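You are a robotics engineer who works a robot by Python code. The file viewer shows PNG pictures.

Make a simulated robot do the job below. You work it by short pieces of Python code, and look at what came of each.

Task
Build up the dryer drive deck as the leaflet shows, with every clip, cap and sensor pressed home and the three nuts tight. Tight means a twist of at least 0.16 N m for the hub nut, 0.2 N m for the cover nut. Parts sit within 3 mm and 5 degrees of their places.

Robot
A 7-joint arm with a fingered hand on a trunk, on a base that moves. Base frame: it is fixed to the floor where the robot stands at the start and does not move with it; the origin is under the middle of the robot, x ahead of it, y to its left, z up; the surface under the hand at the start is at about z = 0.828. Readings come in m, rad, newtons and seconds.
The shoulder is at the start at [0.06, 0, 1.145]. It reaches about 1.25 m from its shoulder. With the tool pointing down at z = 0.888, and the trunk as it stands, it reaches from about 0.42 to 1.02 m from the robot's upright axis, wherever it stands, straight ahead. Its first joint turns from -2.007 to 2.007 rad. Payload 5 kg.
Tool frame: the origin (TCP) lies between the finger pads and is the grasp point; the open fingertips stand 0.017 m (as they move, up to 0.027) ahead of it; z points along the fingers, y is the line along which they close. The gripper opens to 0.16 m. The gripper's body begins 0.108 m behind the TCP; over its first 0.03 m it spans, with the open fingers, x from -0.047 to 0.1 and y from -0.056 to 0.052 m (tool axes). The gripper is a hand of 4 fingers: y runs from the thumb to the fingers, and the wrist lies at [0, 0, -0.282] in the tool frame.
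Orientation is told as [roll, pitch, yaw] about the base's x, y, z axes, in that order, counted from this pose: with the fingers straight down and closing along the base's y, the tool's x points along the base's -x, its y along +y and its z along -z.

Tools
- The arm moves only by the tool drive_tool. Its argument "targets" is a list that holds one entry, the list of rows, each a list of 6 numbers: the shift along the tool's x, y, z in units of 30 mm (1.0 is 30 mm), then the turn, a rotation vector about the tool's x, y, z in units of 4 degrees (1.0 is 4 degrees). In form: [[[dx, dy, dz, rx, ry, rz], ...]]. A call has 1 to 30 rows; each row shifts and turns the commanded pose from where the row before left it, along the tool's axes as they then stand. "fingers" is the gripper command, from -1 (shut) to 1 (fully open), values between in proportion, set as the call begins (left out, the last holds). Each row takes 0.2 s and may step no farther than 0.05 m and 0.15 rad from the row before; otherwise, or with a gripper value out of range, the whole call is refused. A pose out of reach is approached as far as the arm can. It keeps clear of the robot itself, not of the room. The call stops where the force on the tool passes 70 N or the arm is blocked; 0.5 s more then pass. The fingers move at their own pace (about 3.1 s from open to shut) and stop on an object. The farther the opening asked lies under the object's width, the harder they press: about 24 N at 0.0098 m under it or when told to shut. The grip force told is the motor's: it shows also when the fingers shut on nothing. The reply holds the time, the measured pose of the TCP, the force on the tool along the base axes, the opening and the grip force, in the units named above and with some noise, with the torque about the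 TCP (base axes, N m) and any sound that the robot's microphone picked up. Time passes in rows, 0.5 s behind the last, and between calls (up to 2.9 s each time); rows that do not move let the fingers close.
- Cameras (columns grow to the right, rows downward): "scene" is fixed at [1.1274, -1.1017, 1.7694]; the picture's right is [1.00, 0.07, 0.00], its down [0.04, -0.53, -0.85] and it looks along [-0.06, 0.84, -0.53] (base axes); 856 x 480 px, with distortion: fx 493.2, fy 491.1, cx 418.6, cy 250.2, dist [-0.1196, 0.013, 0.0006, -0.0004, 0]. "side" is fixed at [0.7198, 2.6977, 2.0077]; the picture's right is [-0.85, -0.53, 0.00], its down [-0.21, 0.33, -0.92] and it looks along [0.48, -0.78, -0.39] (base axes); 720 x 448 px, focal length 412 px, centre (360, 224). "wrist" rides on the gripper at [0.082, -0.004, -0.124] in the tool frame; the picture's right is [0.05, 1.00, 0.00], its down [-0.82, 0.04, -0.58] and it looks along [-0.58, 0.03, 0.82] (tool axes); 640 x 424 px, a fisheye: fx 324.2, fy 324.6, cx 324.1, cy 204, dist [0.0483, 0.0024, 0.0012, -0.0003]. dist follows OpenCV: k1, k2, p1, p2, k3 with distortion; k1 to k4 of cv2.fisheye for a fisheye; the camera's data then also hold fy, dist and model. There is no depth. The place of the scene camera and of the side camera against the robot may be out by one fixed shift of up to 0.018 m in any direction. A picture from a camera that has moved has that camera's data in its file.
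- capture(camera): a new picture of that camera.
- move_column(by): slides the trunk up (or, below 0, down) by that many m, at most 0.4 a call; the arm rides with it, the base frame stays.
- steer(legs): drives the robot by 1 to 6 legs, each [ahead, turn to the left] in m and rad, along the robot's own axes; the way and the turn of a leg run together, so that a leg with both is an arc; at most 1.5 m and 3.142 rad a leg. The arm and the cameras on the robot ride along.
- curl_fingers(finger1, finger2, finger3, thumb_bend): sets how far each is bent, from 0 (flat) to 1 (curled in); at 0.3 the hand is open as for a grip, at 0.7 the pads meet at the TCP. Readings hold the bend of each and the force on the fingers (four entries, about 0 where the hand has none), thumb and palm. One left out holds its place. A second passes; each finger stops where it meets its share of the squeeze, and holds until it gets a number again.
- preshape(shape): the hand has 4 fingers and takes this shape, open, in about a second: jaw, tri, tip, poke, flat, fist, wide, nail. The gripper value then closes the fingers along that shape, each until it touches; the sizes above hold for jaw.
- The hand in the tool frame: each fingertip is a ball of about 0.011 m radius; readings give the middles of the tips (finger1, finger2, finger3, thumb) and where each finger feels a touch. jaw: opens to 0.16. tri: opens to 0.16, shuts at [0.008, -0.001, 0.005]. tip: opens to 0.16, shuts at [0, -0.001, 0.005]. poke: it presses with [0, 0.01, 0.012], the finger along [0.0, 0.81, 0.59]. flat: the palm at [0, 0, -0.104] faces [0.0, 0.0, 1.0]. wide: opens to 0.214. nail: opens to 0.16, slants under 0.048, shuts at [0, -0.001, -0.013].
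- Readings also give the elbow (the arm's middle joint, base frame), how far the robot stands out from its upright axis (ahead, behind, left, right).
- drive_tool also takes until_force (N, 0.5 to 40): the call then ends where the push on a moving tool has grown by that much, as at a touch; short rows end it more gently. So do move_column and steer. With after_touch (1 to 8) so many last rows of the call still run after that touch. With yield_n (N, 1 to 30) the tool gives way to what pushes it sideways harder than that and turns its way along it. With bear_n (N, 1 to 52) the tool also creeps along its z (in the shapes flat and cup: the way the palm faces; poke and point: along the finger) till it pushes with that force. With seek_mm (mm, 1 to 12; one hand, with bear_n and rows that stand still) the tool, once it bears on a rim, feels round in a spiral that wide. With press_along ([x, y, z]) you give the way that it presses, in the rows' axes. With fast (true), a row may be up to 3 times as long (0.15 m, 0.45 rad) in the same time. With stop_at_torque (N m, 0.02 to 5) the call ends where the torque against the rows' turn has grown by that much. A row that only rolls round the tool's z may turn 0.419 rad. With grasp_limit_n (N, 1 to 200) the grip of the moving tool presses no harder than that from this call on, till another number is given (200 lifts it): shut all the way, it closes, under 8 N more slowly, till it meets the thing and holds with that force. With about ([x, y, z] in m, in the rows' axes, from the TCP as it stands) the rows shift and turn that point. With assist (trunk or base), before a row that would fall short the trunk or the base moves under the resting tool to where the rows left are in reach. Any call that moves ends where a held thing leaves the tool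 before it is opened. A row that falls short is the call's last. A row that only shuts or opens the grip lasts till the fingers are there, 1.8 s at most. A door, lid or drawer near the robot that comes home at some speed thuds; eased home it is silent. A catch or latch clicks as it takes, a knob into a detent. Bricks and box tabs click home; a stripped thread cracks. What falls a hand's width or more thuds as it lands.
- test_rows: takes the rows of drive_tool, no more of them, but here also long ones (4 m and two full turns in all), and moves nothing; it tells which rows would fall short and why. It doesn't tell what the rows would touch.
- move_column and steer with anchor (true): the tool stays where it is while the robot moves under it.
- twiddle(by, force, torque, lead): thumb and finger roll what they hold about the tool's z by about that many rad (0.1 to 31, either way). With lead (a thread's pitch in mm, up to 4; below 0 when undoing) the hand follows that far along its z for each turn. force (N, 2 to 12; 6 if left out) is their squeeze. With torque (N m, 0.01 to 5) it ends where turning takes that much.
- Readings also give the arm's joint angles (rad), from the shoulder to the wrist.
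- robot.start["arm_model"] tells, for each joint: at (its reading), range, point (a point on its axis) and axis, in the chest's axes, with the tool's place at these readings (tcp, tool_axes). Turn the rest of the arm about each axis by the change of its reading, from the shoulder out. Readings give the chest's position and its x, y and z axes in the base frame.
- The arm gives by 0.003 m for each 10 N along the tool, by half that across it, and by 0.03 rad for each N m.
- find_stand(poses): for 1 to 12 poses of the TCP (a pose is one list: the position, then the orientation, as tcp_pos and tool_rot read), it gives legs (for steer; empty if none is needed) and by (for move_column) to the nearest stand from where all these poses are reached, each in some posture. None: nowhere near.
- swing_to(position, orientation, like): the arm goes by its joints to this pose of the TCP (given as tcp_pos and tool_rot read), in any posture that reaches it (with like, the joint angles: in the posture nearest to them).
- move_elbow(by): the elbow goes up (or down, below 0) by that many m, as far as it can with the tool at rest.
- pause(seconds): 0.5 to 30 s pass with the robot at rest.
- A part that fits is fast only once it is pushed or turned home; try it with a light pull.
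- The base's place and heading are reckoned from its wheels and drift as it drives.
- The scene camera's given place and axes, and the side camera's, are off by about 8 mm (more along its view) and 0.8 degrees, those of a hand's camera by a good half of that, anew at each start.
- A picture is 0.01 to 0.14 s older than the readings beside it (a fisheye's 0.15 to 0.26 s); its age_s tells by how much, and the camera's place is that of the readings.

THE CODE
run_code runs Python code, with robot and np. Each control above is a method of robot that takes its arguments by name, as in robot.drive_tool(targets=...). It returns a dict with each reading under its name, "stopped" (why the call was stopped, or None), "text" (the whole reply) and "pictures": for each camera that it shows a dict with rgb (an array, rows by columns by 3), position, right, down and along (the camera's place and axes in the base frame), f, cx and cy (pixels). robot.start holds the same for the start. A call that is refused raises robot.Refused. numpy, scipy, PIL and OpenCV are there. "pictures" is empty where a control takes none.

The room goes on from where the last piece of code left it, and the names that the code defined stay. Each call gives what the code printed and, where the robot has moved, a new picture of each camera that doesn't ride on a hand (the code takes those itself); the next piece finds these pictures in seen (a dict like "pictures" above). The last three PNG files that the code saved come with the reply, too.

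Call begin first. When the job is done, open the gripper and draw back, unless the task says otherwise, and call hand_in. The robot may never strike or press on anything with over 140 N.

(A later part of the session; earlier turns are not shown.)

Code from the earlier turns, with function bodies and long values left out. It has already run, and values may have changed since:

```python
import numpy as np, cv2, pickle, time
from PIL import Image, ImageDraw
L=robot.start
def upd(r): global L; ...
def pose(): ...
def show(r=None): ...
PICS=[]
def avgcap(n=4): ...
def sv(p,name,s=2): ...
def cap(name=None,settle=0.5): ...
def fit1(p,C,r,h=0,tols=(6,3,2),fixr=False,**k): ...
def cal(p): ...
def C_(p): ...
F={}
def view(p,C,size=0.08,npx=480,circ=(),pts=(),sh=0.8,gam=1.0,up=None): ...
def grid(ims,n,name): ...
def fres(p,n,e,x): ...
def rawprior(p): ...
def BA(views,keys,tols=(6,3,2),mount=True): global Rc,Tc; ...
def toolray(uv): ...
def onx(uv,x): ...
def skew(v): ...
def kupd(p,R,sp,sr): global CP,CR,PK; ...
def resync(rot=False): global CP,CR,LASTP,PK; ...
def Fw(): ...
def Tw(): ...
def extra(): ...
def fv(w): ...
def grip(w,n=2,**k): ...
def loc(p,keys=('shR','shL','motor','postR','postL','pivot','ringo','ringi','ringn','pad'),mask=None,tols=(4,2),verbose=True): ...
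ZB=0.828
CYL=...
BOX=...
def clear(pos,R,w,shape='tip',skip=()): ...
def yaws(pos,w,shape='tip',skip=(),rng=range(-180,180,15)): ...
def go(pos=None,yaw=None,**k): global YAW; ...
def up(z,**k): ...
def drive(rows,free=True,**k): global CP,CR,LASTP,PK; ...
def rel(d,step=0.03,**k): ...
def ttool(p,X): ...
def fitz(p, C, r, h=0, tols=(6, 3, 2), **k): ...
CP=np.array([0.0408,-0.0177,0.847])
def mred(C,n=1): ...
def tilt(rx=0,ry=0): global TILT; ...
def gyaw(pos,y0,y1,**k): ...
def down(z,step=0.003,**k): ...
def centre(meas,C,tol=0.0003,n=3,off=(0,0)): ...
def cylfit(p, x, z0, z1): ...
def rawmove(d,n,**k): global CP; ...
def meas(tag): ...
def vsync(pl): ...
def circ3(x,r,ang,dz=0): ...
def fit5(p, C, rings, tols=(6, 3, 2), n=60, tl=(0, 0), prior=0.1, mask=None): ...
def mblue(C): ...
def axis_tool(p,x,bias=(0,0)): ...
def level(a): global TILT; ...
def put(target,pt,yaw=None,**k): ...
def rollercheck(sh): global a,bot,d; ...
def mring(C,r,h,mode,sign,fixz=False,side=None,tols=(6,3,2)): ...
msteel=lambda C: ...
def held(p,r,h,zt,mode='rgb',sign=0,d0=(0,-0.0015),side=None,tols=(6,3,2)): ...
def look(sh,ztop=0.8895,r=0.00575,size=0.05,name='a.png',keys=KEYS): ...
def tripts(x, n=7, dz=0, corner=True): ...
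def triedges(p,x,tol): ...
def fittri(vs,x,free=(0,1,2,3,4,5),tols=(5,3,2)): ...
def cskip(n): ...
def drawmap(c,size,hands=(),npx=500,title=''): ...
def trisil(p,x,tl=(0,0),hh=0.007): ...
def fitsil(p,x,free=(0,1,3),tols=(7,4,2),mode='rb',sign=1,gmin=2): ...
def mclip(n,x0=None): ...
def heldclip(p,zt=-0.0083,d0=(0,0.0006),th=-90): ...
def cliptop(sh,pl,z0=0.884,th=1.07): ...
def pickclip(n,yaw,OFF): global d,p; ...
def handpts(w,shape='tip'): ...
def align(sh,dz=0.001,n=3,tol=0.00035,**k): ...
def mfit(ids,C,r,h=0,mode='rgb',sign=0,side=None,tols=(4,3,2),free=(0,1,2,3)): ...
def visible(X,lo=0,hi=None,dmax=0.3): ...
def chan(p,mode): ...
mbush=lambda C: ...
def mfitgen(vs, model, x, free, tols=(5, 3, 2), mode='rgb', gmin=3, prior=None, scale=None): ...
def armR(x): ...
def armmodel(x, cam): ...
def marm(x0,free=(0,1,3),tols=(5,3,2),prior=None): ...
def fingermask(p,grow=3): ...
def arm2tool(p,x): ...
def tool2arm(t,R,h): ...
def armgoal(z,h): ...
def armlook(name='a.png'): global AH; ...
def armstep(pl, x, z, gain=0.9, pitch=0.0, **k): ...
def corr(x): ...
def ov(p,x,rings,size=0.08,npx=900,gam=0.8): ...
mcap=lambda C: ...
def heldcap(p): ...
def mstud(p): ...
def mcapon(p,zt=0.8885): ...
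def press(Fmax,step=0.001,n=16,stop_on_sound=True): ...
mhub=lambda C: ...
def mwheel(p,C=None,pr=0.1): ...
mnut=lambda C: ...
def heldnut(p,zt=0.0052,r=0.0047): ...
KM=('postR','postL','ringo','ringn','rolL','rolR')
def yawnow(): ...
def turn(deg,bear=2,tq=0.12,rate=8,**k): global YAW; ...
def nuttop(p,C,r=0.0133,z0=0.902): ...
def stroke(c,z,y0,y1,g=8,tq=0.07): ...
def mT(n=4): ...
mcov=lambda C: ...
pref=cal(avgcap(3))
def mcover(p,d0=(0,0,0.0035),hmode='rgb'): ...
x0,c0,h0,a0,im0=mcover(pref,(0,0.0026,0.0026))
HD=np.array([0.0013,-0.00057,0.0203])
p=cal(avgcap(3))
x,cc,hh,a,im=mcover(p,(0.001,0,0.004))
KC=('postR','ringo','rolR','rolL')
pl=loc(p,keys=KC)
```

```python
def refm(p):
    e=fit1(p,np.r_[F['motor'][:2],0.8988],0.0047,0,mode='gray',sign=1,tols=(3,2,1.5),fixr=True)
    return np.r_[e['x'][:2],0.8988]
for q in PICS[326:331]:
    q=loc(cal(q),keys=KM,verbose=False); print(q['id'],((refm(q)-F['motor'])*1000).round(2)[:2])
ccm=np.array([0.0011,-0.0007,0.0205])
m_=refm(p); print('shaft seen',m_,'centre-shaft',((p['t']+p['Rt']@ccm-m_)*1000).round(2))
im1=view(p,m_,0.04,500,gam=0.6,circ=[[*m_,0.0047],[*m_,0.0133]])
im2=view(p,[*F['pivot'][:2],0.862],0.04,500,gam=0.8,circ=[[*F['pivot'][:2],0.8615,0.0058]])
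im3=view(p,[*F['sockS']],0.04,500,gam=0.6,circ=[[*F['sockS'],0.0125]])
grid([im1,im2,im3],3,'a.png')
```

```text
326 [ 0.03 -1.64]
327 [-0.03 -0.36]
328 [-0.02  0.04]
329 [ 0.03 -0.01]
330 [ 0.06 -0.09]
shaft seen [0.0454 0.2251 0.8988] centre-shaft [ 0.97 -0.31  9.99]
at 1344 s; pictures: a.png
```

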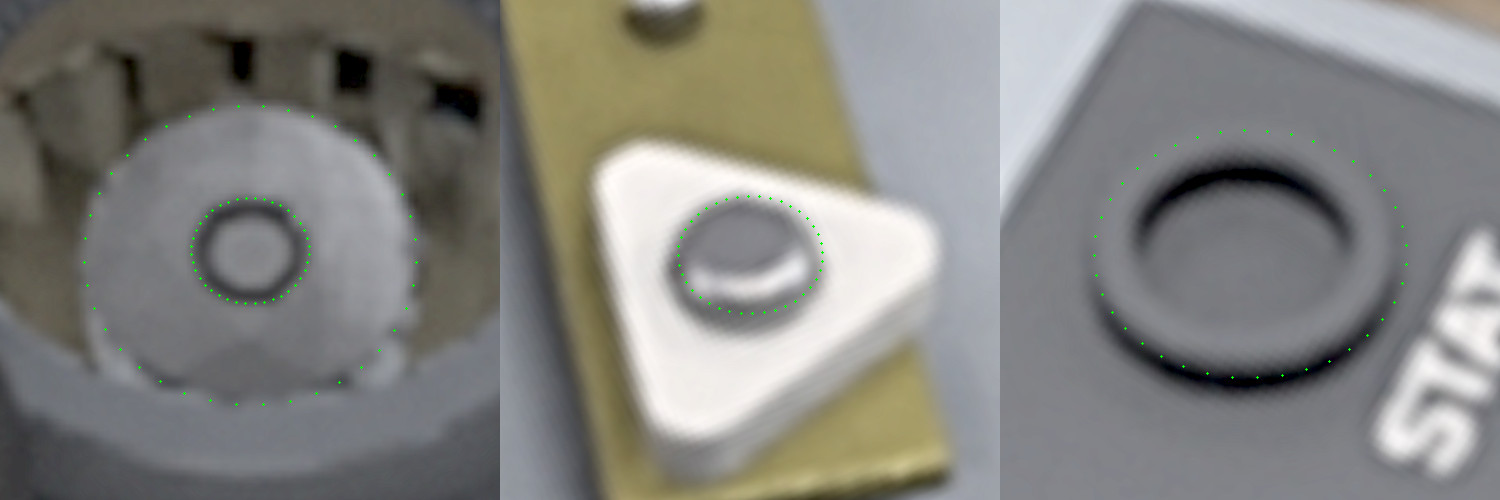

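```python
go(CP+[-0.0009,0.0003,-0.005],yaw=1.35)
for k in range(3):
    p=cal(cap()); m_=refm(p); e=(p['t']+p['Rt']@ccm-m_)*[1,1,0]; print('err',e*1000,yawnow())
    if np.linalg.norm(e)<0.0004 or k==2: break
    rel(-e*0.9-[0,0,0.0015])
for i in range(10):
    r=rel([0,0,-0.003],step=0.001,until_force=3,free=False); show()
    if r['stopped'] or np.linalg.norm(Fw())>4 or CP[2]<0.8925: break
extra(); print('plate bottom z',pose()[0][2]-0.0235)
p=cal(avgcap(2)); sv(p,'w.png'); x,cc,hh,a,im=mcover(p,(0.001,0,0.004))
Image.fromarray(view(p,[*F['postR'][:2],0.885],0.08,700,gam=0.7)).save('a.png')
```

```text
err [0.1968 0.3467 0.    ] 1.425568279300569
t 1345.7 pos [0.0456 0.2256 0.9232] rpy [0.2 0.1 1.4] F [ 0.   0.9 -0.3] T [-0.01 -0.    0.01] w 0.0421 g 13.8 stop None
t 1346.9 pos [0.0459 0.2275 0.9188] rpy [0.2 0.1 1.4] F [-0.1  0.4  0.5] T [0.01 0.   0.01] w 0.0421 g 13.9 stop None
t 1348.1 pos [0.046  0.2253 0.9167] rpy [0.1 0.  1.5] F [-0.1  0.3 -0.7] T [0.03 0.01 0.01] w 0.0421 g 13.9 stop None
t 1349.1 pos [0.0461 0.2258 0.9153] rpy [0.1 0.  1.4] F [ 0.4 -0.5 -0.1] T [ 0.01  0.04 -0.01] w 0.0421 g 13.8 stop None
t 1350.4 pos [0.0462 0.2264 0.9115] rpy [ 0.1 -0.1  1.3] F [ 0.6 -0.4 -0.1] T [-0.01 -0.01 -0.04] w 0.0421 g 13.8 stop None
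t 1351.6 pos [0.047  0.2269 0.9081] rpy [0.1 0.  1.4] F [-0.7 -0.8 -0.7] T [-0.02 -0.02 -0.02] w 0.0421 g 14.4 stop None
t 1352.6 pos [0.0471 0.2256 0.9052] rpy [0.1 0.  1.4] F [-0.5  0.4 -0.5] T [ 0.03 -0.01  0.  ] w 0.0421 g 14.3 stop None
t 1353.8 pos [0.0473 0.2255 0.902 ] rpy [0.1 0.  1.4] F [ 0.2  1.1 -0.5] T [ 0.02  0.04 -0.01] w 0.0421 g 13.9 stop None
t 1354.9 pos [0.0467 0.2269 0.8991] rpy [0.1 0.  1.4] F [ 0.  -0.3 -1.2] T [ 0.04 -0.02 -0.04] w 0.0421 g 14.0 stop None
t 1356.1 pos [0.0458 0.2264 0.8965] rpy [0.1 0.  1.4] F [ 0.1 -0.5 -0.8] T [-0.03 -0.01  0.02] w 0.0421 g 14.2 stop None
    finger forces: [6.2, 5.0, 4.2, 0.0, 13.6, 0.0] | fingertips: [[0.0302, 0.022, 0.0057], [0.0001, 0.0361, 0.0059], [-0.0299, 0.0179, 0.0057], [0.0002, -0.0392, 0.0041]] | touch: [[0.025, 0.0159, 0.006], [0.0026, 0.0282, 0.0065], [-0.0233, 0.0144, 0.006], [0.0024, -0.03, 0.0037]]
plate bottom z 0.873
collar [ 1.53 -0.86  3.74] axis [ 0.0007  0.0051 -1.    ] 0.23 84 plate [ 1.52 -0.94 20.04] hole [  0.91 -78.75  19.65] dist 77.81 th -0.45 46
at 1357 s; pictures: scene, side, w.png, a.png
```

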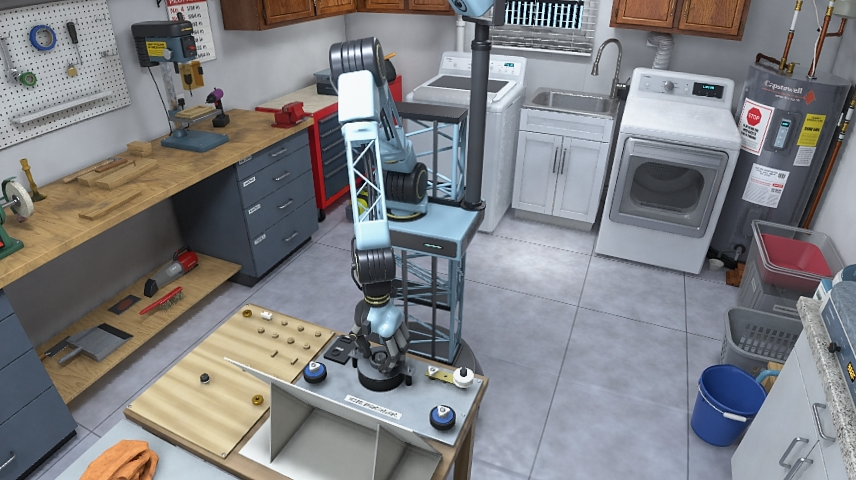

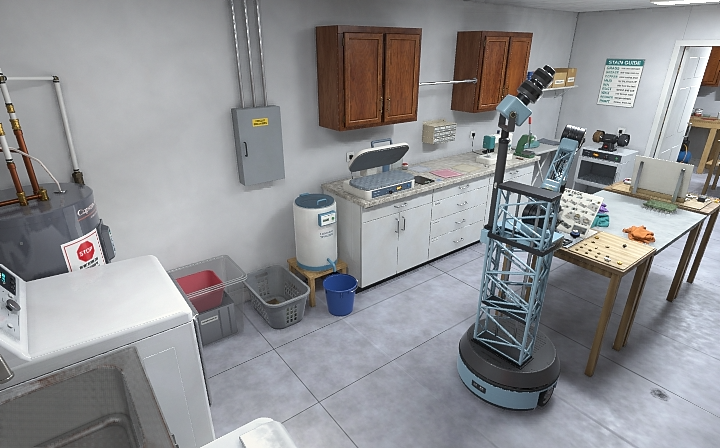

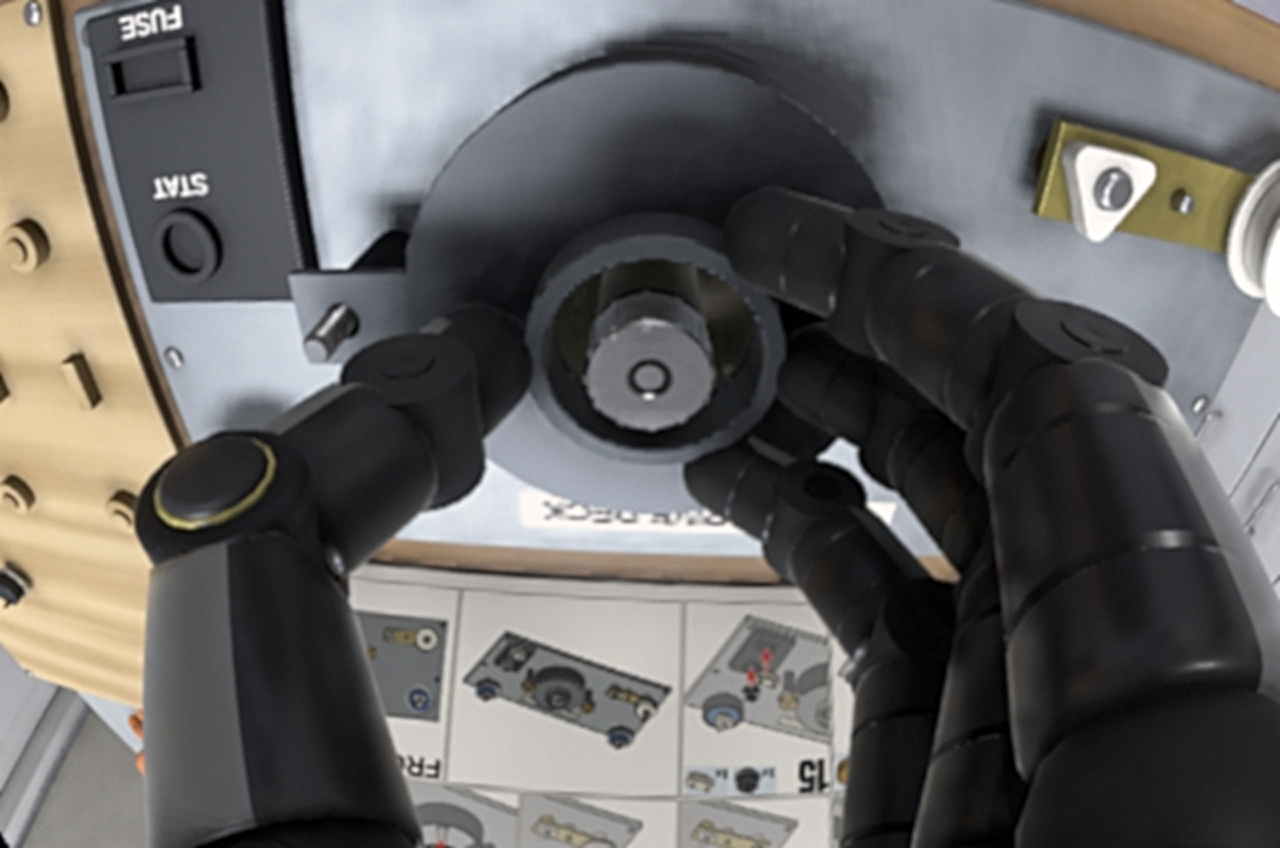

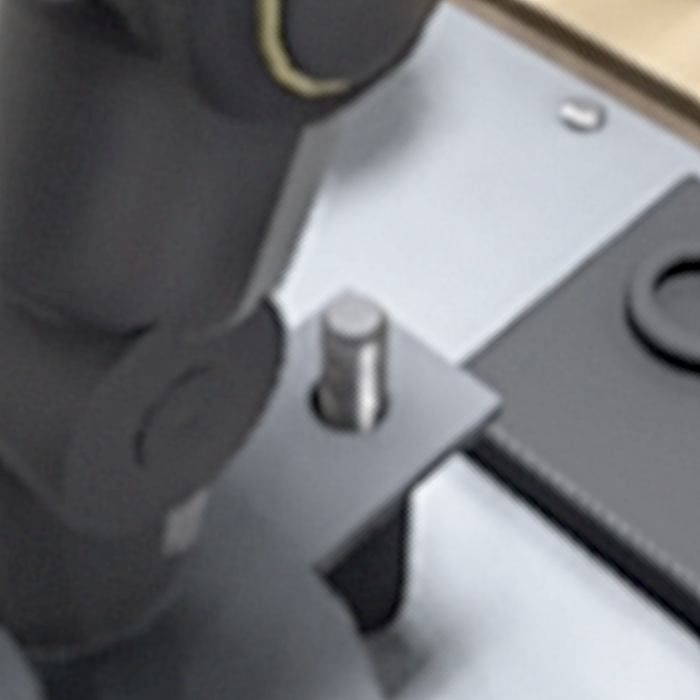

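```python
r=rel([0,0,-0.005],step=0.001,until_force=3,free=False); show(); print('plate bottom z',pose()[0][2]-0.0232)
grip(0.069,n=5,grasp_limit_n=200,free=False); show(); extra()
rel([0,0,0.03],step=0.005); up(0.94); grip(0.1,n=2)
go([0.055,0.2247,0.96],yaw=0)
p=cal(avgcap(3)); sv(p,'w.png')
CYL['cover']=(F['motor'][0],F['motor'][1],0.061,0.874); CYL['collar']=(F['motor'][0],F['motor'][1],0.0285,0.8905)
BOX['ears']=[0.030,0.062,0.129,0.321,0.874]
CYL['postR']=(*F['postR'][:2],0.0045,0.893);CYL['postL']=(*F['postL'][:2],0.0045,0.893)
for nm in('postR','postL'):
    print(nm)
    for sh_,w_,z_ in(('tip',0.028,0.892),('jaw',0.028,0.892)):
        yaws([*F[nm][:2],z_],w_,sh_,skip=(nm,'ears','cover','ring'),rng=range(-180,180,10))
```

```text
STOP stopped in row 4: the force on the tool changed by as much as was asked; the commanded pose now lies on the row's line, as far along as the tool got
t 1357.9 pos [0.0466 0.2255 0.8956] rpy [0.1 0.  1.4] F [1.  0.2 0.1] T [ 0.01  0.04 -0.01] w 0.0421 g 13.7 stop stopped in row 4: the force on the tool changed by as much as was asked; the commanded pose now lies on the row's line, as far along as the tool got
plate bottom z 0.8724
t 1360.1 pos [0.0465 0.2256 0.8955] rpy [ 0.2 -0.1  1.5] F [-0.3  0.1  0.1] T [ 0.02 -0.02  0.  ] w 0.0693 g 0.1 stop None
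    finger forces: [0.1, 0.0, 0.0, 0.0, 0.0, 0.0] | fingertips: [[0.03, 0.0447, 0.0057], [-0.0008, 0.0449, 0.0062], [-0.0302, 0.0447, 0.0059], [-0.0004, -0.0477, 0.0041]]
postR
-180:7(collar) -170:8(collar) -160:5(rolR) -150:-5(shR) -140:-11(shR) -130:4(shR) -120:-1(shR) -110:-11(shR) -100:-1(shR) -90:6(rolR) -80:16 -70:30 -60:25 -50:12 -40:-2(collar) -30:-11(collar) -20:-11(collar) -10:-11(collar) 0:-9(collar) 10:-11(collar) 20:-11(collar) 30:-11(collar) 40:-5(collar) 50:9 60:22 70:34 80:37 90:33 100:31 110:29 120:28 130:23 140:18 150:14 160:10 170:8(collar)
-180:7(collar) -170:8(collar) -160:10 -150:13 -140:17 -130:21 -120:27 -110:29 -100:22 -90:15 -80:9 -70:4(collar) -60:0(collar) -50:-3(collar) -40:-3(collar) -30:-0(collar) -20:3(collar) -10:7(collar) 0:7(collar) 10:7(collar) 20:4(collar) 30:0(collar) 40:-2(collar) 50:-3(collar) 60:-1(collar) 70:4(collar) 80:8 90:14 100:21 110:27 120:28 130:23 140:18 150:14 160:10 170:8(collar)
postL
-180:-9(collar) -170:-11(collar) -160:-11(collar) -150:-11(collar) -140:-5(collar) -130:9 -120:22 -110:31 -100:34 -90:37 -80:37 -70:29 -60:18 -50:13 -40:16 -30:13 -20:10 -10:8(collar) 0:5(stud) 10:3(stud) 20:9 30:4(stud) 40:4(stud) 50:11 60:22 70:24 80:29 90:36 100:39 110:34 120:25 130:12 140:-2(collar) 150:-11(collar) 160:-11(collar) 170:-11(collar)
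-180:6(collar) -170:7(collar) -160:4(collar) -150:0(collar) -140:-3(collar) -130:-3(collar) -120:-1(collar) -110:3(collar) -100:8 -90:14 -80:20 -70:27 -60:28 -50:23 -40:18 -30:13 -20:10 -10:8(collar) 0:7(collar) 10:7(collar) 20:9 30:13 40:17 50:21 60:26 70:25 80:22 90:15 100:9 110:4(collar) 120:0(collar) 130:-3(collar) 140:-3(collar) 150:-0(collar) 160:3(collar) 170:7(collar)
at 1365 s; pictures: scene, side, w.png
```

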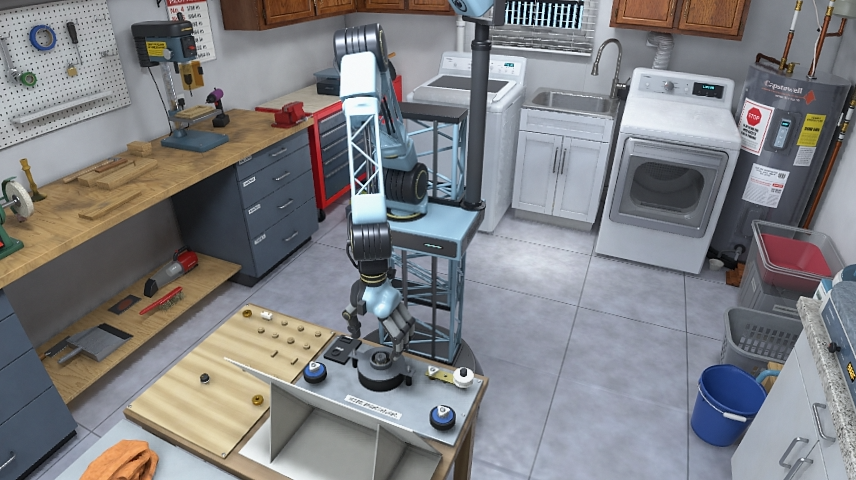

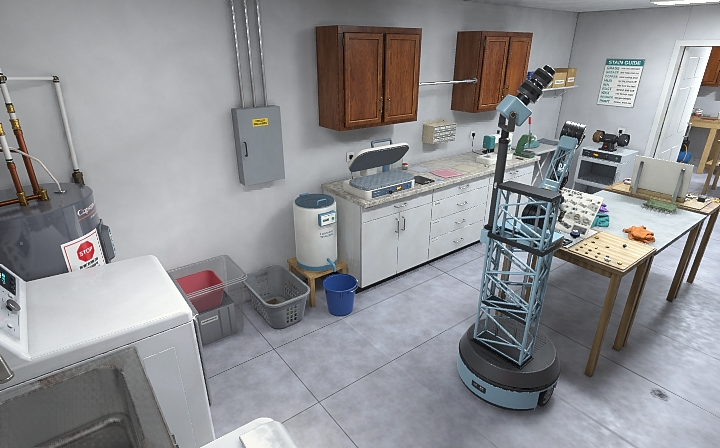

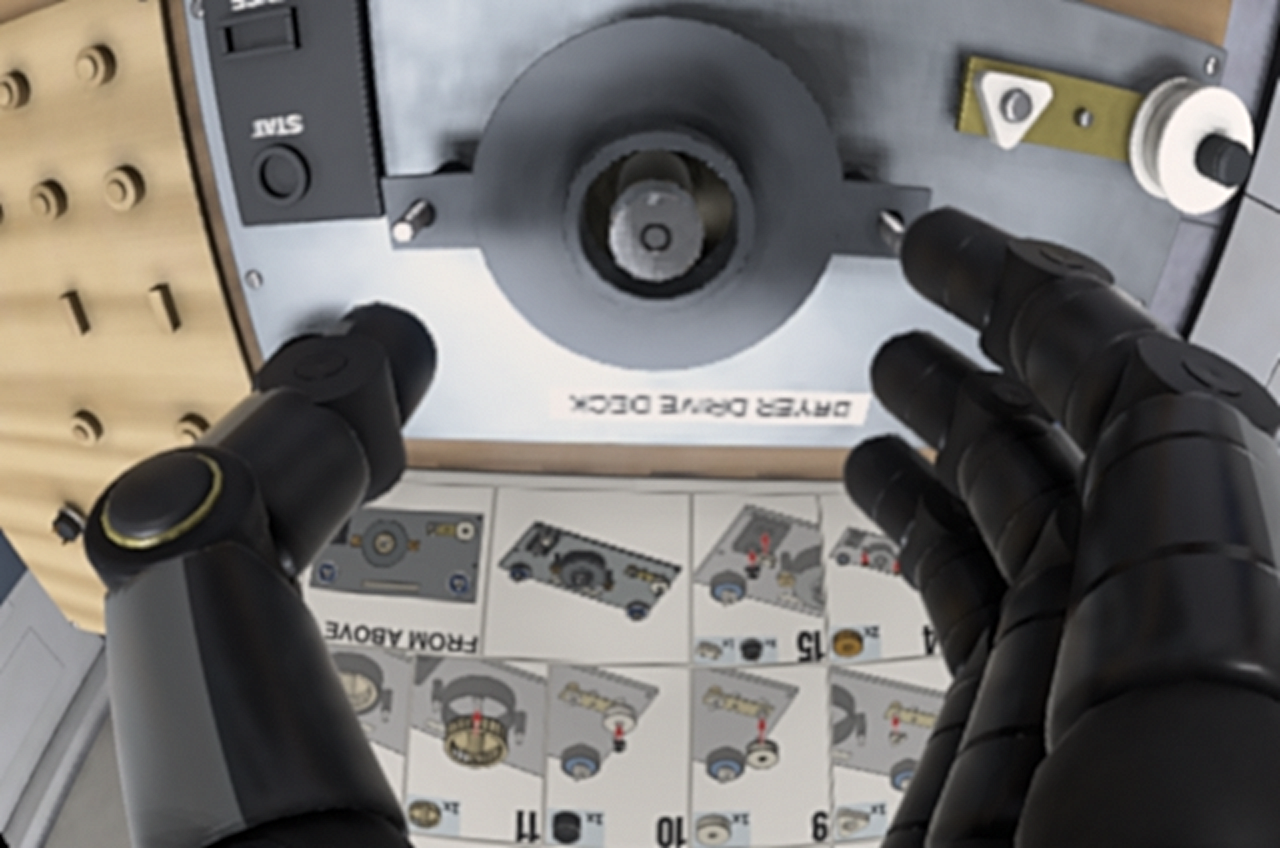

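```python
upd(robot.preshape(shape='tip')); grip(0.042,n=3)
yaws([0.0034,-0.2675,0.8455],0.042,'tip',skip=('nutB',),rng=range(-180,135,15))
go([0.03,-0.05,0.95],yaw=20)
go([0.0034,-0.2675,0.92],yaw=20); go([0.0034,-0.2675,0.885]); 
p=cal(avgcap(3)); n1=p['id']; im1=view(p,F['nutB'],0.05,600,gam=0.9)
go([0.0034,-0.2675,0.88],yaw=100); show()
p=cal(avgcap(3)); n2=p['id']; im2=view(p,F['nutB'],0.05,600,gam=0.9)
x=mfit([n1,n2],[0.0034,-0.2675,0.840],0.0137,mode='sat',sign=-1,side='far',tols=(6,3,2))
x2=mfit([n1,n2],x[:3],0.0046,mode='gray',sign=1)
grid([im1,im2],2,'a.png')
```

```text
-180:0(fuse) -165:-3(fuse) -150:1(fuse) -135:7(fuse) -120:16 -105:25 -90:34 -75:33 -60:8 -45:-10(peg9) -30:1(peg9) -15:-6(peg9) 0:-9(peg9) 15:-1(fuse) 30:-1(fuse) 45:8 60:18 75:27 90:35 105:43 120:35
t 1377.3 pos [ 0.0036 -0.2681  0.8796] rpy [ -0.2   0.3 100.5] F [0.  0.2 0.1] T [-0.04 -0.    0.04] w 0.0426 g 0.1 stop None
[   3.96 -267.26  842.89   13.56] 0.27 54
[   3.92 -267.4   843.78    4.47] 0.26 96
at 1378 s; pictures: scene, side, a.png
```

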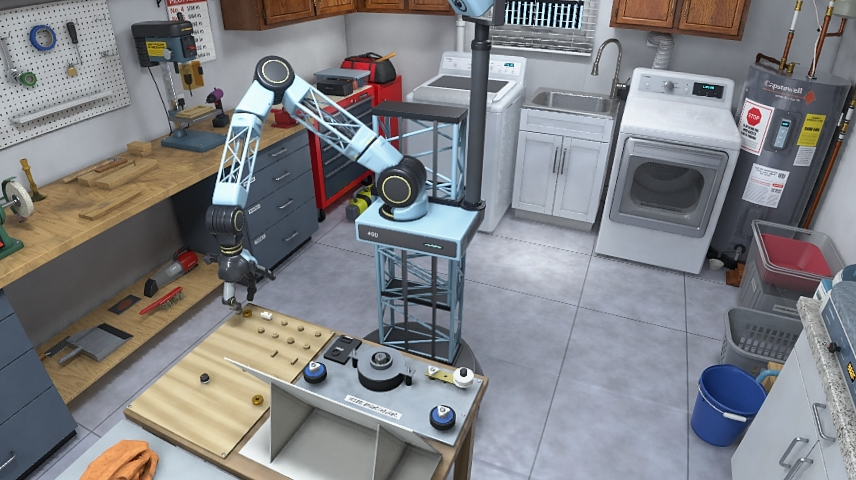

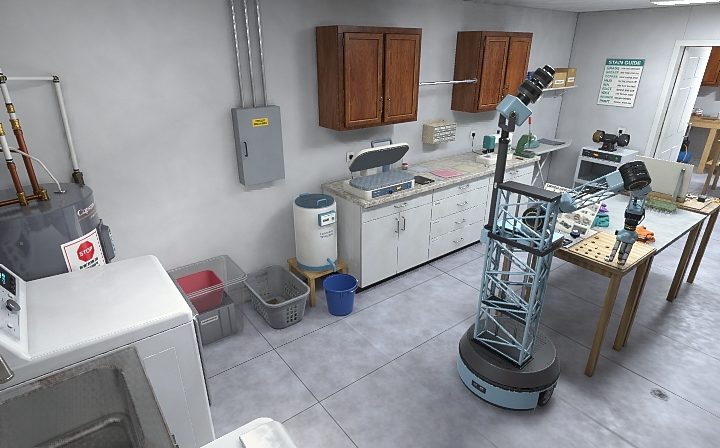

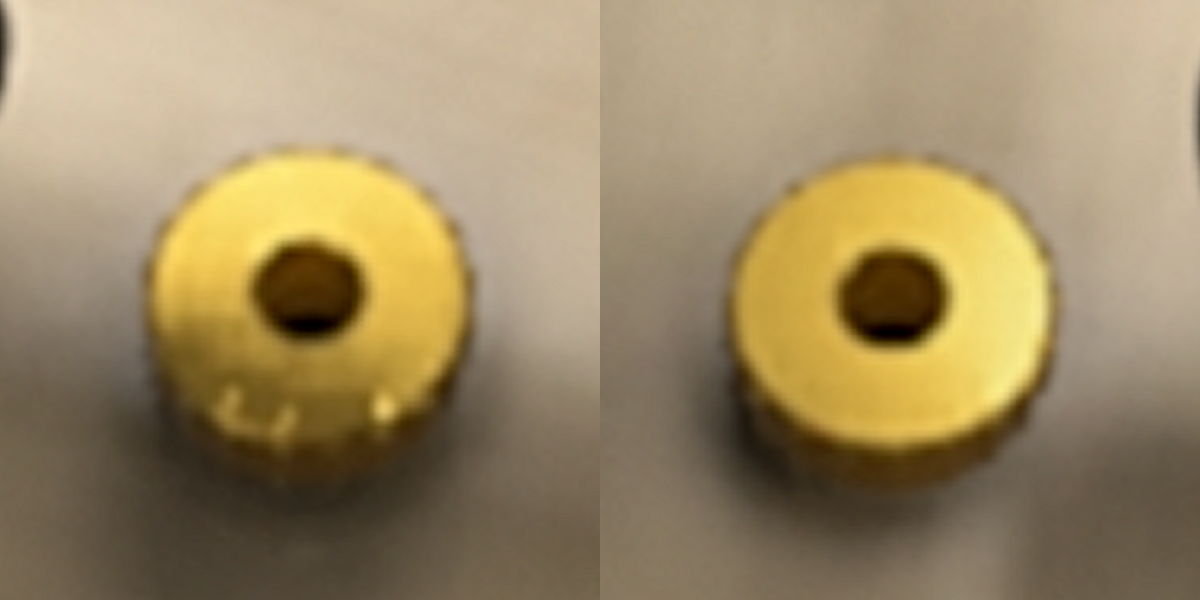

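```python
for hh_ in (0.010,0.011,0.012,0.013,0.014):
    print(hh_,end=' ');
    for q in(n1,n2):
        qq=cal(PICS[q])
        e=fit1(qq,[0.0039,-0.2673,ZB+hh_],0.0046,0,mode='gray',sign=1,tols=(5,3,2))
        e2=fit1(qq,[*e['x'][:2],ZB],0.0138,0,mode='sat',sign=-1,side='near',tols=(4,3,2),fixr=True)
        print(((e2['x'][:2]-e['x'][:2])*1000).round(2),end=' ')
    print()
go(None,yaw=90)
F['nutB']=np.array([0.0039,-0.2673,0.840])
mnut=lambda C:mring(F[NN],0.0046,0,'gray',1,fixz=True,tols=(5,3,2))
NN='nutB';OFF=(0.0002,-0.0010)
p,d=centre(mnut,None,tol=0.0005,off=OFF,n=2)
r=down(0.852,0.003,until_force=2.5); show()
p,d=centre(mnut,None,tol=0.0004,off=OFF,n=3)
down(0.840,0.001,until_force=3);show();extra()
p,d=mnut(None);extra();sv(p,'a.png')
```

```text
0.01 [0.44 0.18] [-0.02  0.76] 
0.011 [0.87 0.36] [-0.14  1.24] 
0.012 [1.3  0.55] [-0.25  1.71] 
0.013 [1.72 0.74] [-0.36  2.18] 
0.014 [2.15 0.93] [-0.48  2.65] 
r 4.62 in tool [-2.64  0.4  39.7 ] world [ 0.0036 -0.2655  0.84  ] 0.08 48
r 4.57 in tool [ 1.15 -1.32 40.07] world [ 0.0037 -0.2665  0.84  ] 0.08 48
t 1383.0 pos [ 0.0024 -0.265   0.8529] rpy [ 0.  -0.3 90.1] F [0.  0.8 0.7] T [-0.    0.04  0.04] w 0.0426 g 0.0 stop None
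r 4.77 in tool [ 0.44 -0.56 12.36] world [ 0.0032 -0.2661  0.84  ] 0.07 48
r 4.74 in tool [ 0.28 -0.53 12.26] world [ 0.003  -0.2662  0.84  ] 0.06 48
r 4.74 in tool [-0.1  -1.49 11.71] world [ 0.0036 -0.2662  0.84  ] 0.07 48
STOP stopped in row 8: the force on the tool changed by as much as was asked; the commanded pose now lies on the row's line, as far along as the tool got
t 1387.5 pos [ 0.0025 -0.2667  0.846 ] rpy [ 0.  -0.2 90.1] F [0.4 0.6 0.5] T [-0.    0.01 -0.01] w 0.0428 g 0.0 stop stopped in row 8: the force on the tool changed by as much as was asked; the commanded pose now lies on the row's line, as far along as the tool got
    finger forces: [0.1, 0.7, 0.0, 0.1, 0.4, 0.1] | fingertips: [[0.0299, 0.1238, -0.0151], [0.0008, 0.032, 0.0057], [-0.0295, 0.1241, -0.0145], [-0.0001, -0.0329, 0.0044]] | touch: [-, [0.0049, 0.0299, 0.0186], -, [0.0078, -0.0367, 0.0185]] | stopped in row 8: the force on the tool changed by as much as was asked; the commanded pose now lies on the row's line, as far along as the tool got
r 4.8 in tool [-0.57 -0.68  6.08] world [ 0.0034 -0.2656  0.84  ] 0.06 48
    finger forces: [0.0, 0.5, 0.0, 0.0, 0.2, 0.1] | fingertips: [[0.0299, 0.1238, -0.0151], [0.0008, 0.032, 0.0057], [-0.0295, 0.1241, -0.0145], [-0.0001, -0.0329, 0.0044]] | touch: [-, [0.004, 0.0297, 0.0188], -, -]
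at 1388 s; pictures: scene, side, a.png
```

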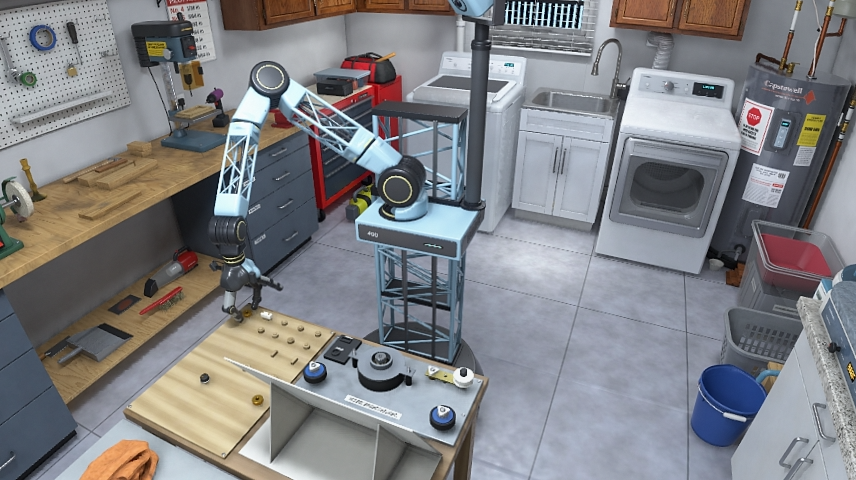

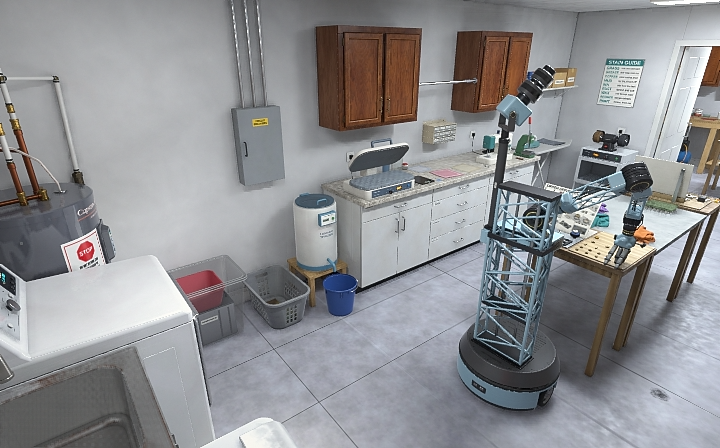

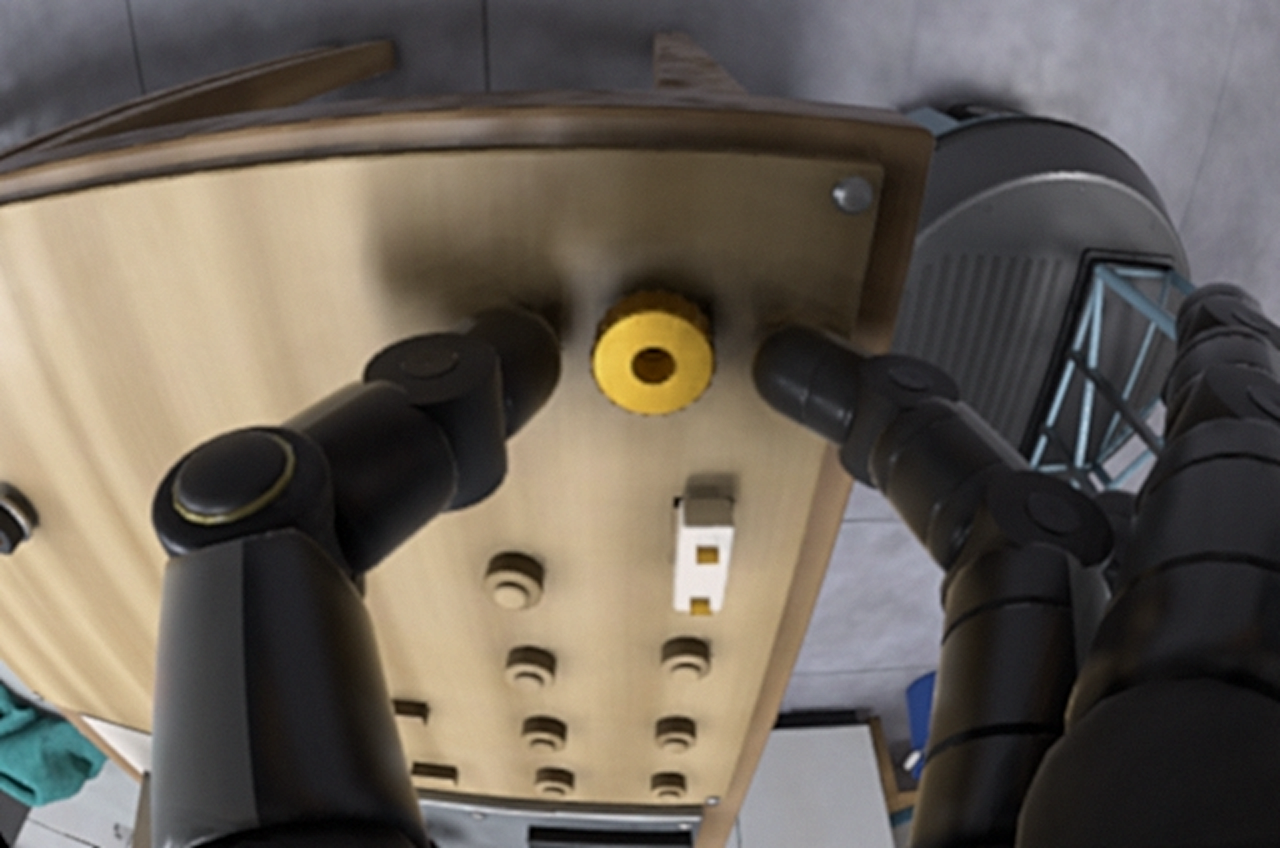

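```python
F[NN][2]=0.839
w=p['Rt']@[-0.0012,0,0]
rel([w[0],w[1],0.0025]); 
down(0.840,0.001,until_force=3);show()
p,d=mnut(None)
rel([0,0,-0.0018],free=False); show(); extra()
drive([[0]*6]*8,fingers=-1,grasp_limit_n=4.5,free=False); show(); extra()
p0=cal(cap(settle=0))
rel([0,0,0.006],step=0.002); upd(robot.pause(seconds=0.8)); show(); extra()
p=cal(avgcap(2))
grid([view(q,q['t']+q['Rt']@[0,0,0.008],0.06,600,gam=0.8) for q in(p0,p)],2,'a.png')
```

```text
STOP stopped in row 6: the force on the tool changed by as much as was asked; the commanded pose now lies on the row's line, as far along as the tool got
t 1390.4 pos [ 0.0026 -0.2639  0.848 ] rpy [ 0.  -0.2 90.1] F [-0.4  0.2  2. ] T [-0.05  0.07  0.  ] w 0.0416 g 0.0 stop stopped in row 6: the force on the tool changed by as much as was asked; the commanded pose now lies on the row's line, as far along as the tool got
r 4.85 in tool [-0.08 -1.06  8.77] world [ 0.0037 -0.2647  0.839 ] 0.05 48
t 1391.4 pos [ 0.0024 -0.2635  0.8475] rpy [-0.1 -0.2 90.2] F [0.8 1.6 5.3] T [-0.02 -0.01 -0.01] w 0.0427 g 0.1 stop None
    finger forces: [0.0, 3.2, 0.0, 0.1, 2.8, 0.0] | fingertips: [[0.0299, 0.1238, -0.0151], [-0.0001, 0.0313, 0.0057], [-0.0295, 0.1241, -0.0145], [-0.0001, -0.0329, 0.0044]] | touch: [-, [0.0015, 0.0307, 0.0175], -, [0.0021, -0.0375, 0.0178]]
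t 1393.5 pos [ 0.0031 -0.2642  0.8467] rpy [-0.6 -0.2 90.1] F [0.7 1.  5.8] T [-0.01 -0.2  -0.03] w 0.022 g 4.5 stop None
    finger forces: [0.1, 4.3, 0.1, 0.1, 10.3, 0.0] | fingertips: [[0.03, 0.1127, -0.0049], [0.0, 0.0213, 0.006], [-0.0298, 0.1106, -0.0035], [-0.0001, -0.0251, 0.004]] | touch: [-, [0.0005, 0.0122, 0.007], -, [0.0008, -0.0219, 0.0129]]
t 1395.6 pos [ 0.0022 -0.2647  0.8527] rpy [ 0.1  0.1 90.1] F [-0.5  0.6 -0.4] T [-0.   -0.02  0.01] w 0.0212 g 4.3 stop None
    finger forces: [0.0, 4.2, 0.0, 0.1, 4.3, 0.0] | fingertips: [[0.0294, 0.1086, -0.0025], [0.0, 0.0213, 0.006], [-0.0299, 0.1038, -0.0007], [0.0002, -0.024, 0.0047]] | touch: [-, [-0.0002, 0.012, 0.0057], -, [0.0001, -0.0149, 0.0049]]
at 1396 s; pictures: scene, side, a.png
```

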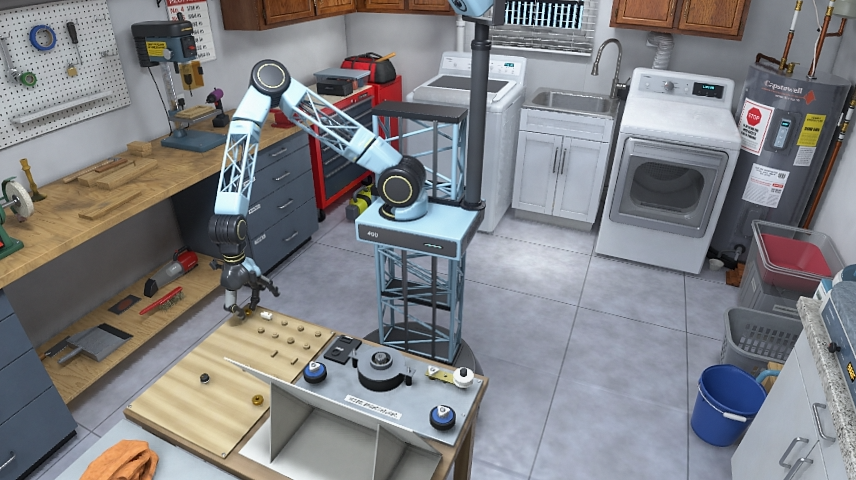

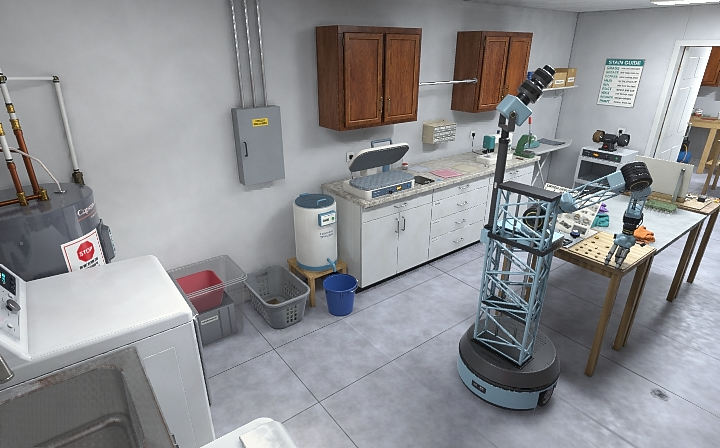

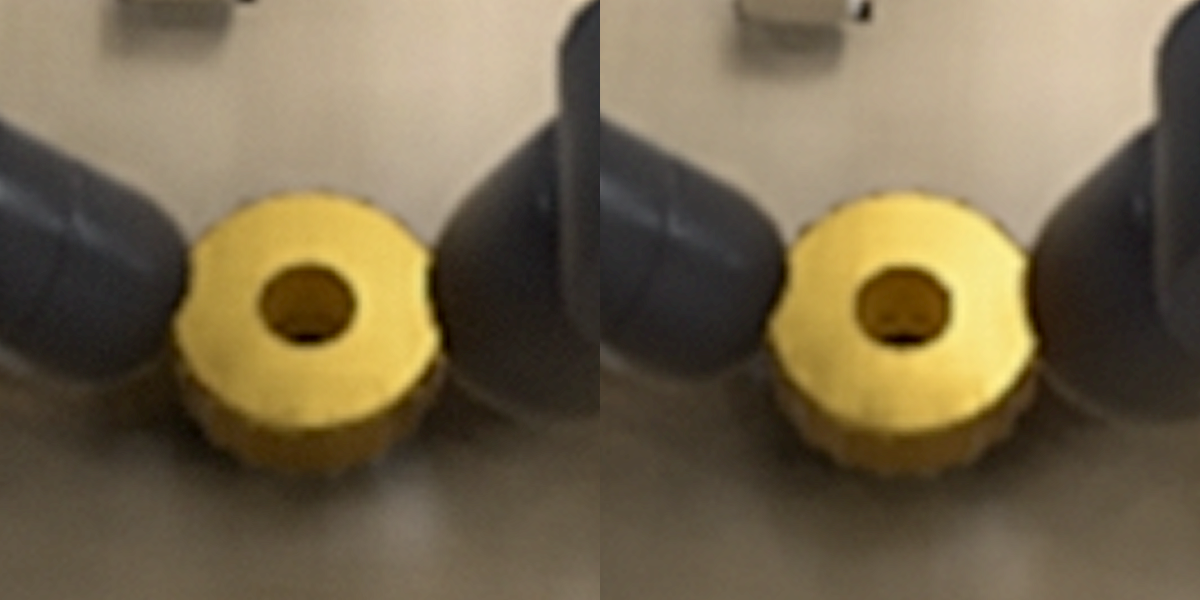

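```python
CYL.pop('nutB',None)
def heldb(p,zt=0.0075): return held(p,0.0048,0,zt,mode='gray',sign=1,d0=(0,-0.0007),tols=(4,2))
d=heldb(p); HD=np.array([d[0],d[1],0.0185])
up(0.95)
go([0.03,0.05,0.95],yaw=100)
put([*F['postL'][:2],0.928],HD,yaw=122); show(); extra(); print(L['joint angles'])
p=cal(avgcap(3)); sv(p,'w.png'); d=heldb(p)
Image.fromarray(view(p,[*F['postL'][:2],0.892],0.05,700,gam=0.7,circ=[[*F['postL'][:2],0.891,0.004],[*F['postL'][:2],0.875,0.0048]])).save('a.png')
```

```text
held r 4.87 [ 1.02 -0.36  7.5 ] 0.09 48
t 1402.3 pos [0.0452 0.3033 0.9453] rpy [  0.3   0.1 121.8] F [-0.1  0.5 -0.4] T [ 0.   -0.03 -0.04] w 0.0211 g 4.6 stop None
    finger forces: [0.0, 4.0, 0.0, 0.0, 4.0, 0.0] | fingertips: [[0.0294, 0.1086, -0.0025], [0.0, 0.0213, 0.006], [-0.0299, 0.1038, -0.0007], [0.0002, -0.024, 0.0047]] | touch: [-, [-0.0005, 0.0116, 0.0054], -, [-0.0013, -0.0139, 0.0053]]
[0.447, 0.815, 1.143, 2.054, -0.953, 0.949, -2.396]
held r 3.35 [ 0.42 -0.51  7.5 ] 0.2 30
at 1403 s; pictures: scene, side, w.png, a.png
```

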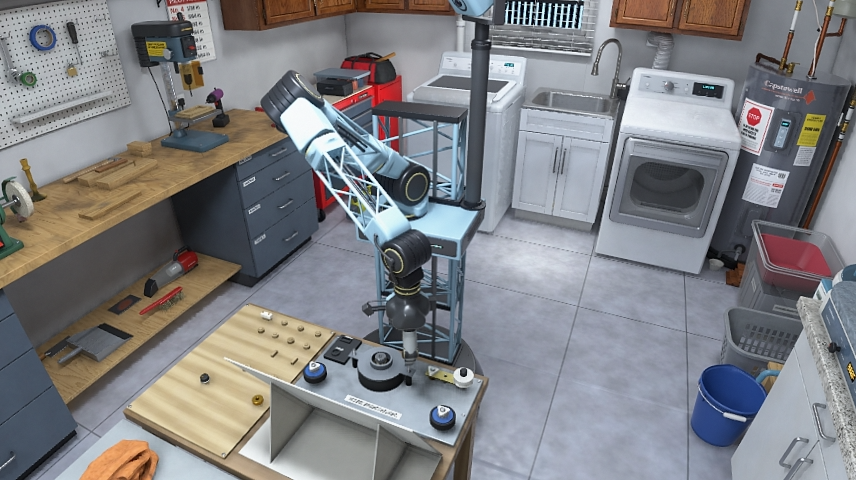

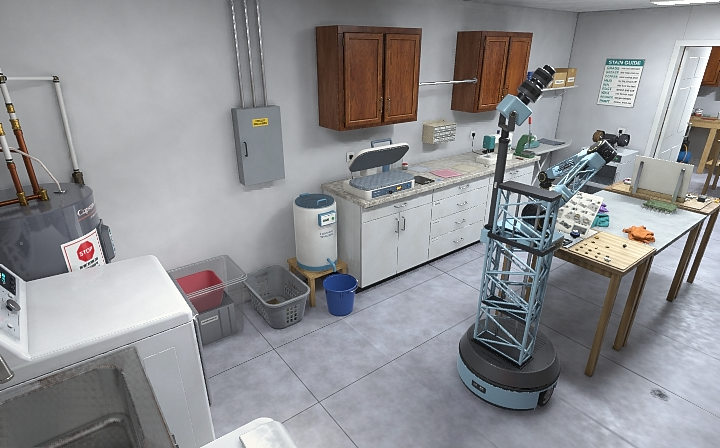

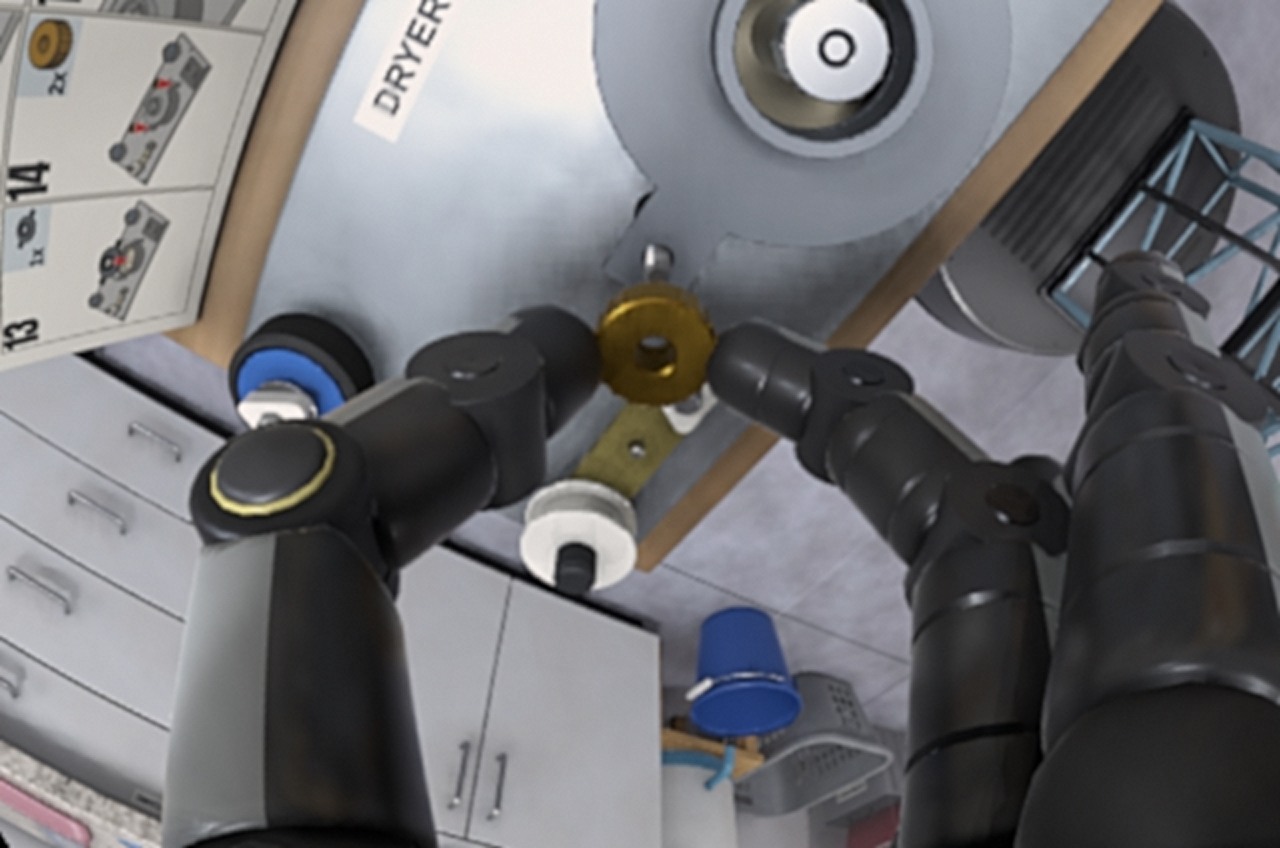

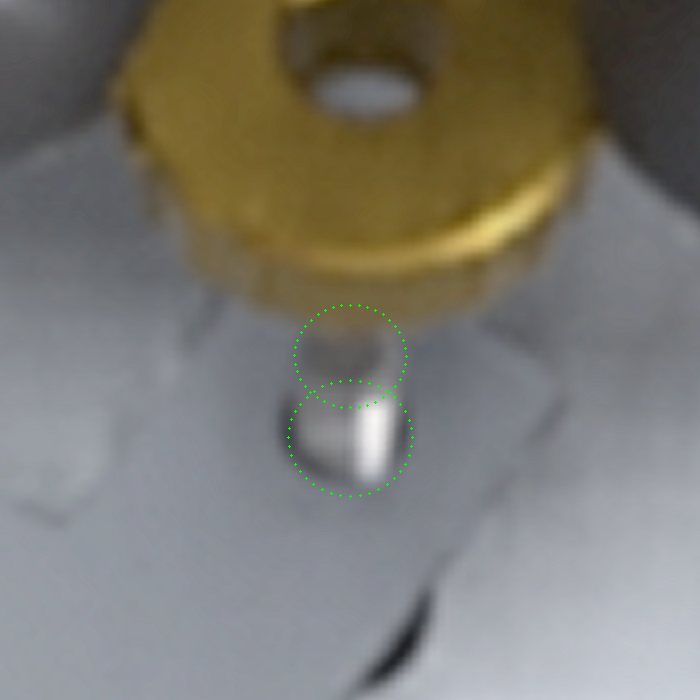

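```python
pq=cal(PICS[p['id']-1])
def mb(q,verbose=True):
    C=q['t']+q['Rt']@[0.001,-0.0005,0.0075]
    x,m,n=fit5(q,C,[(0.0135,0,'sat',-1,'far2'),(0.0138,-0.011,'sat',-1,'near2')],tols=(5,3,2),prior=0.5)
    print((ttool(q,x[:3])*1000).round(2),axis_tool(q,x).round(3),round(m,2),n);return x
xa=mb(pq);xb=mb(p)
ims=[]
for q in(pq,p):
    im=Image.fromarray(q['rgb']).crop((285,125,375,215)).resize((720,720),Image.LANCZOS);ims.append(np.array(im))
grid(ims,2,'a.png')
```

```text
[-1.16 -0.48  9.25] [-0.048  0.009 -0.999] 0.2 44
[-2.92 -0.75 14.02] [-0.019 -0.1   -0.995] 0.19 48
at 1403 s; pictures: a.png
```

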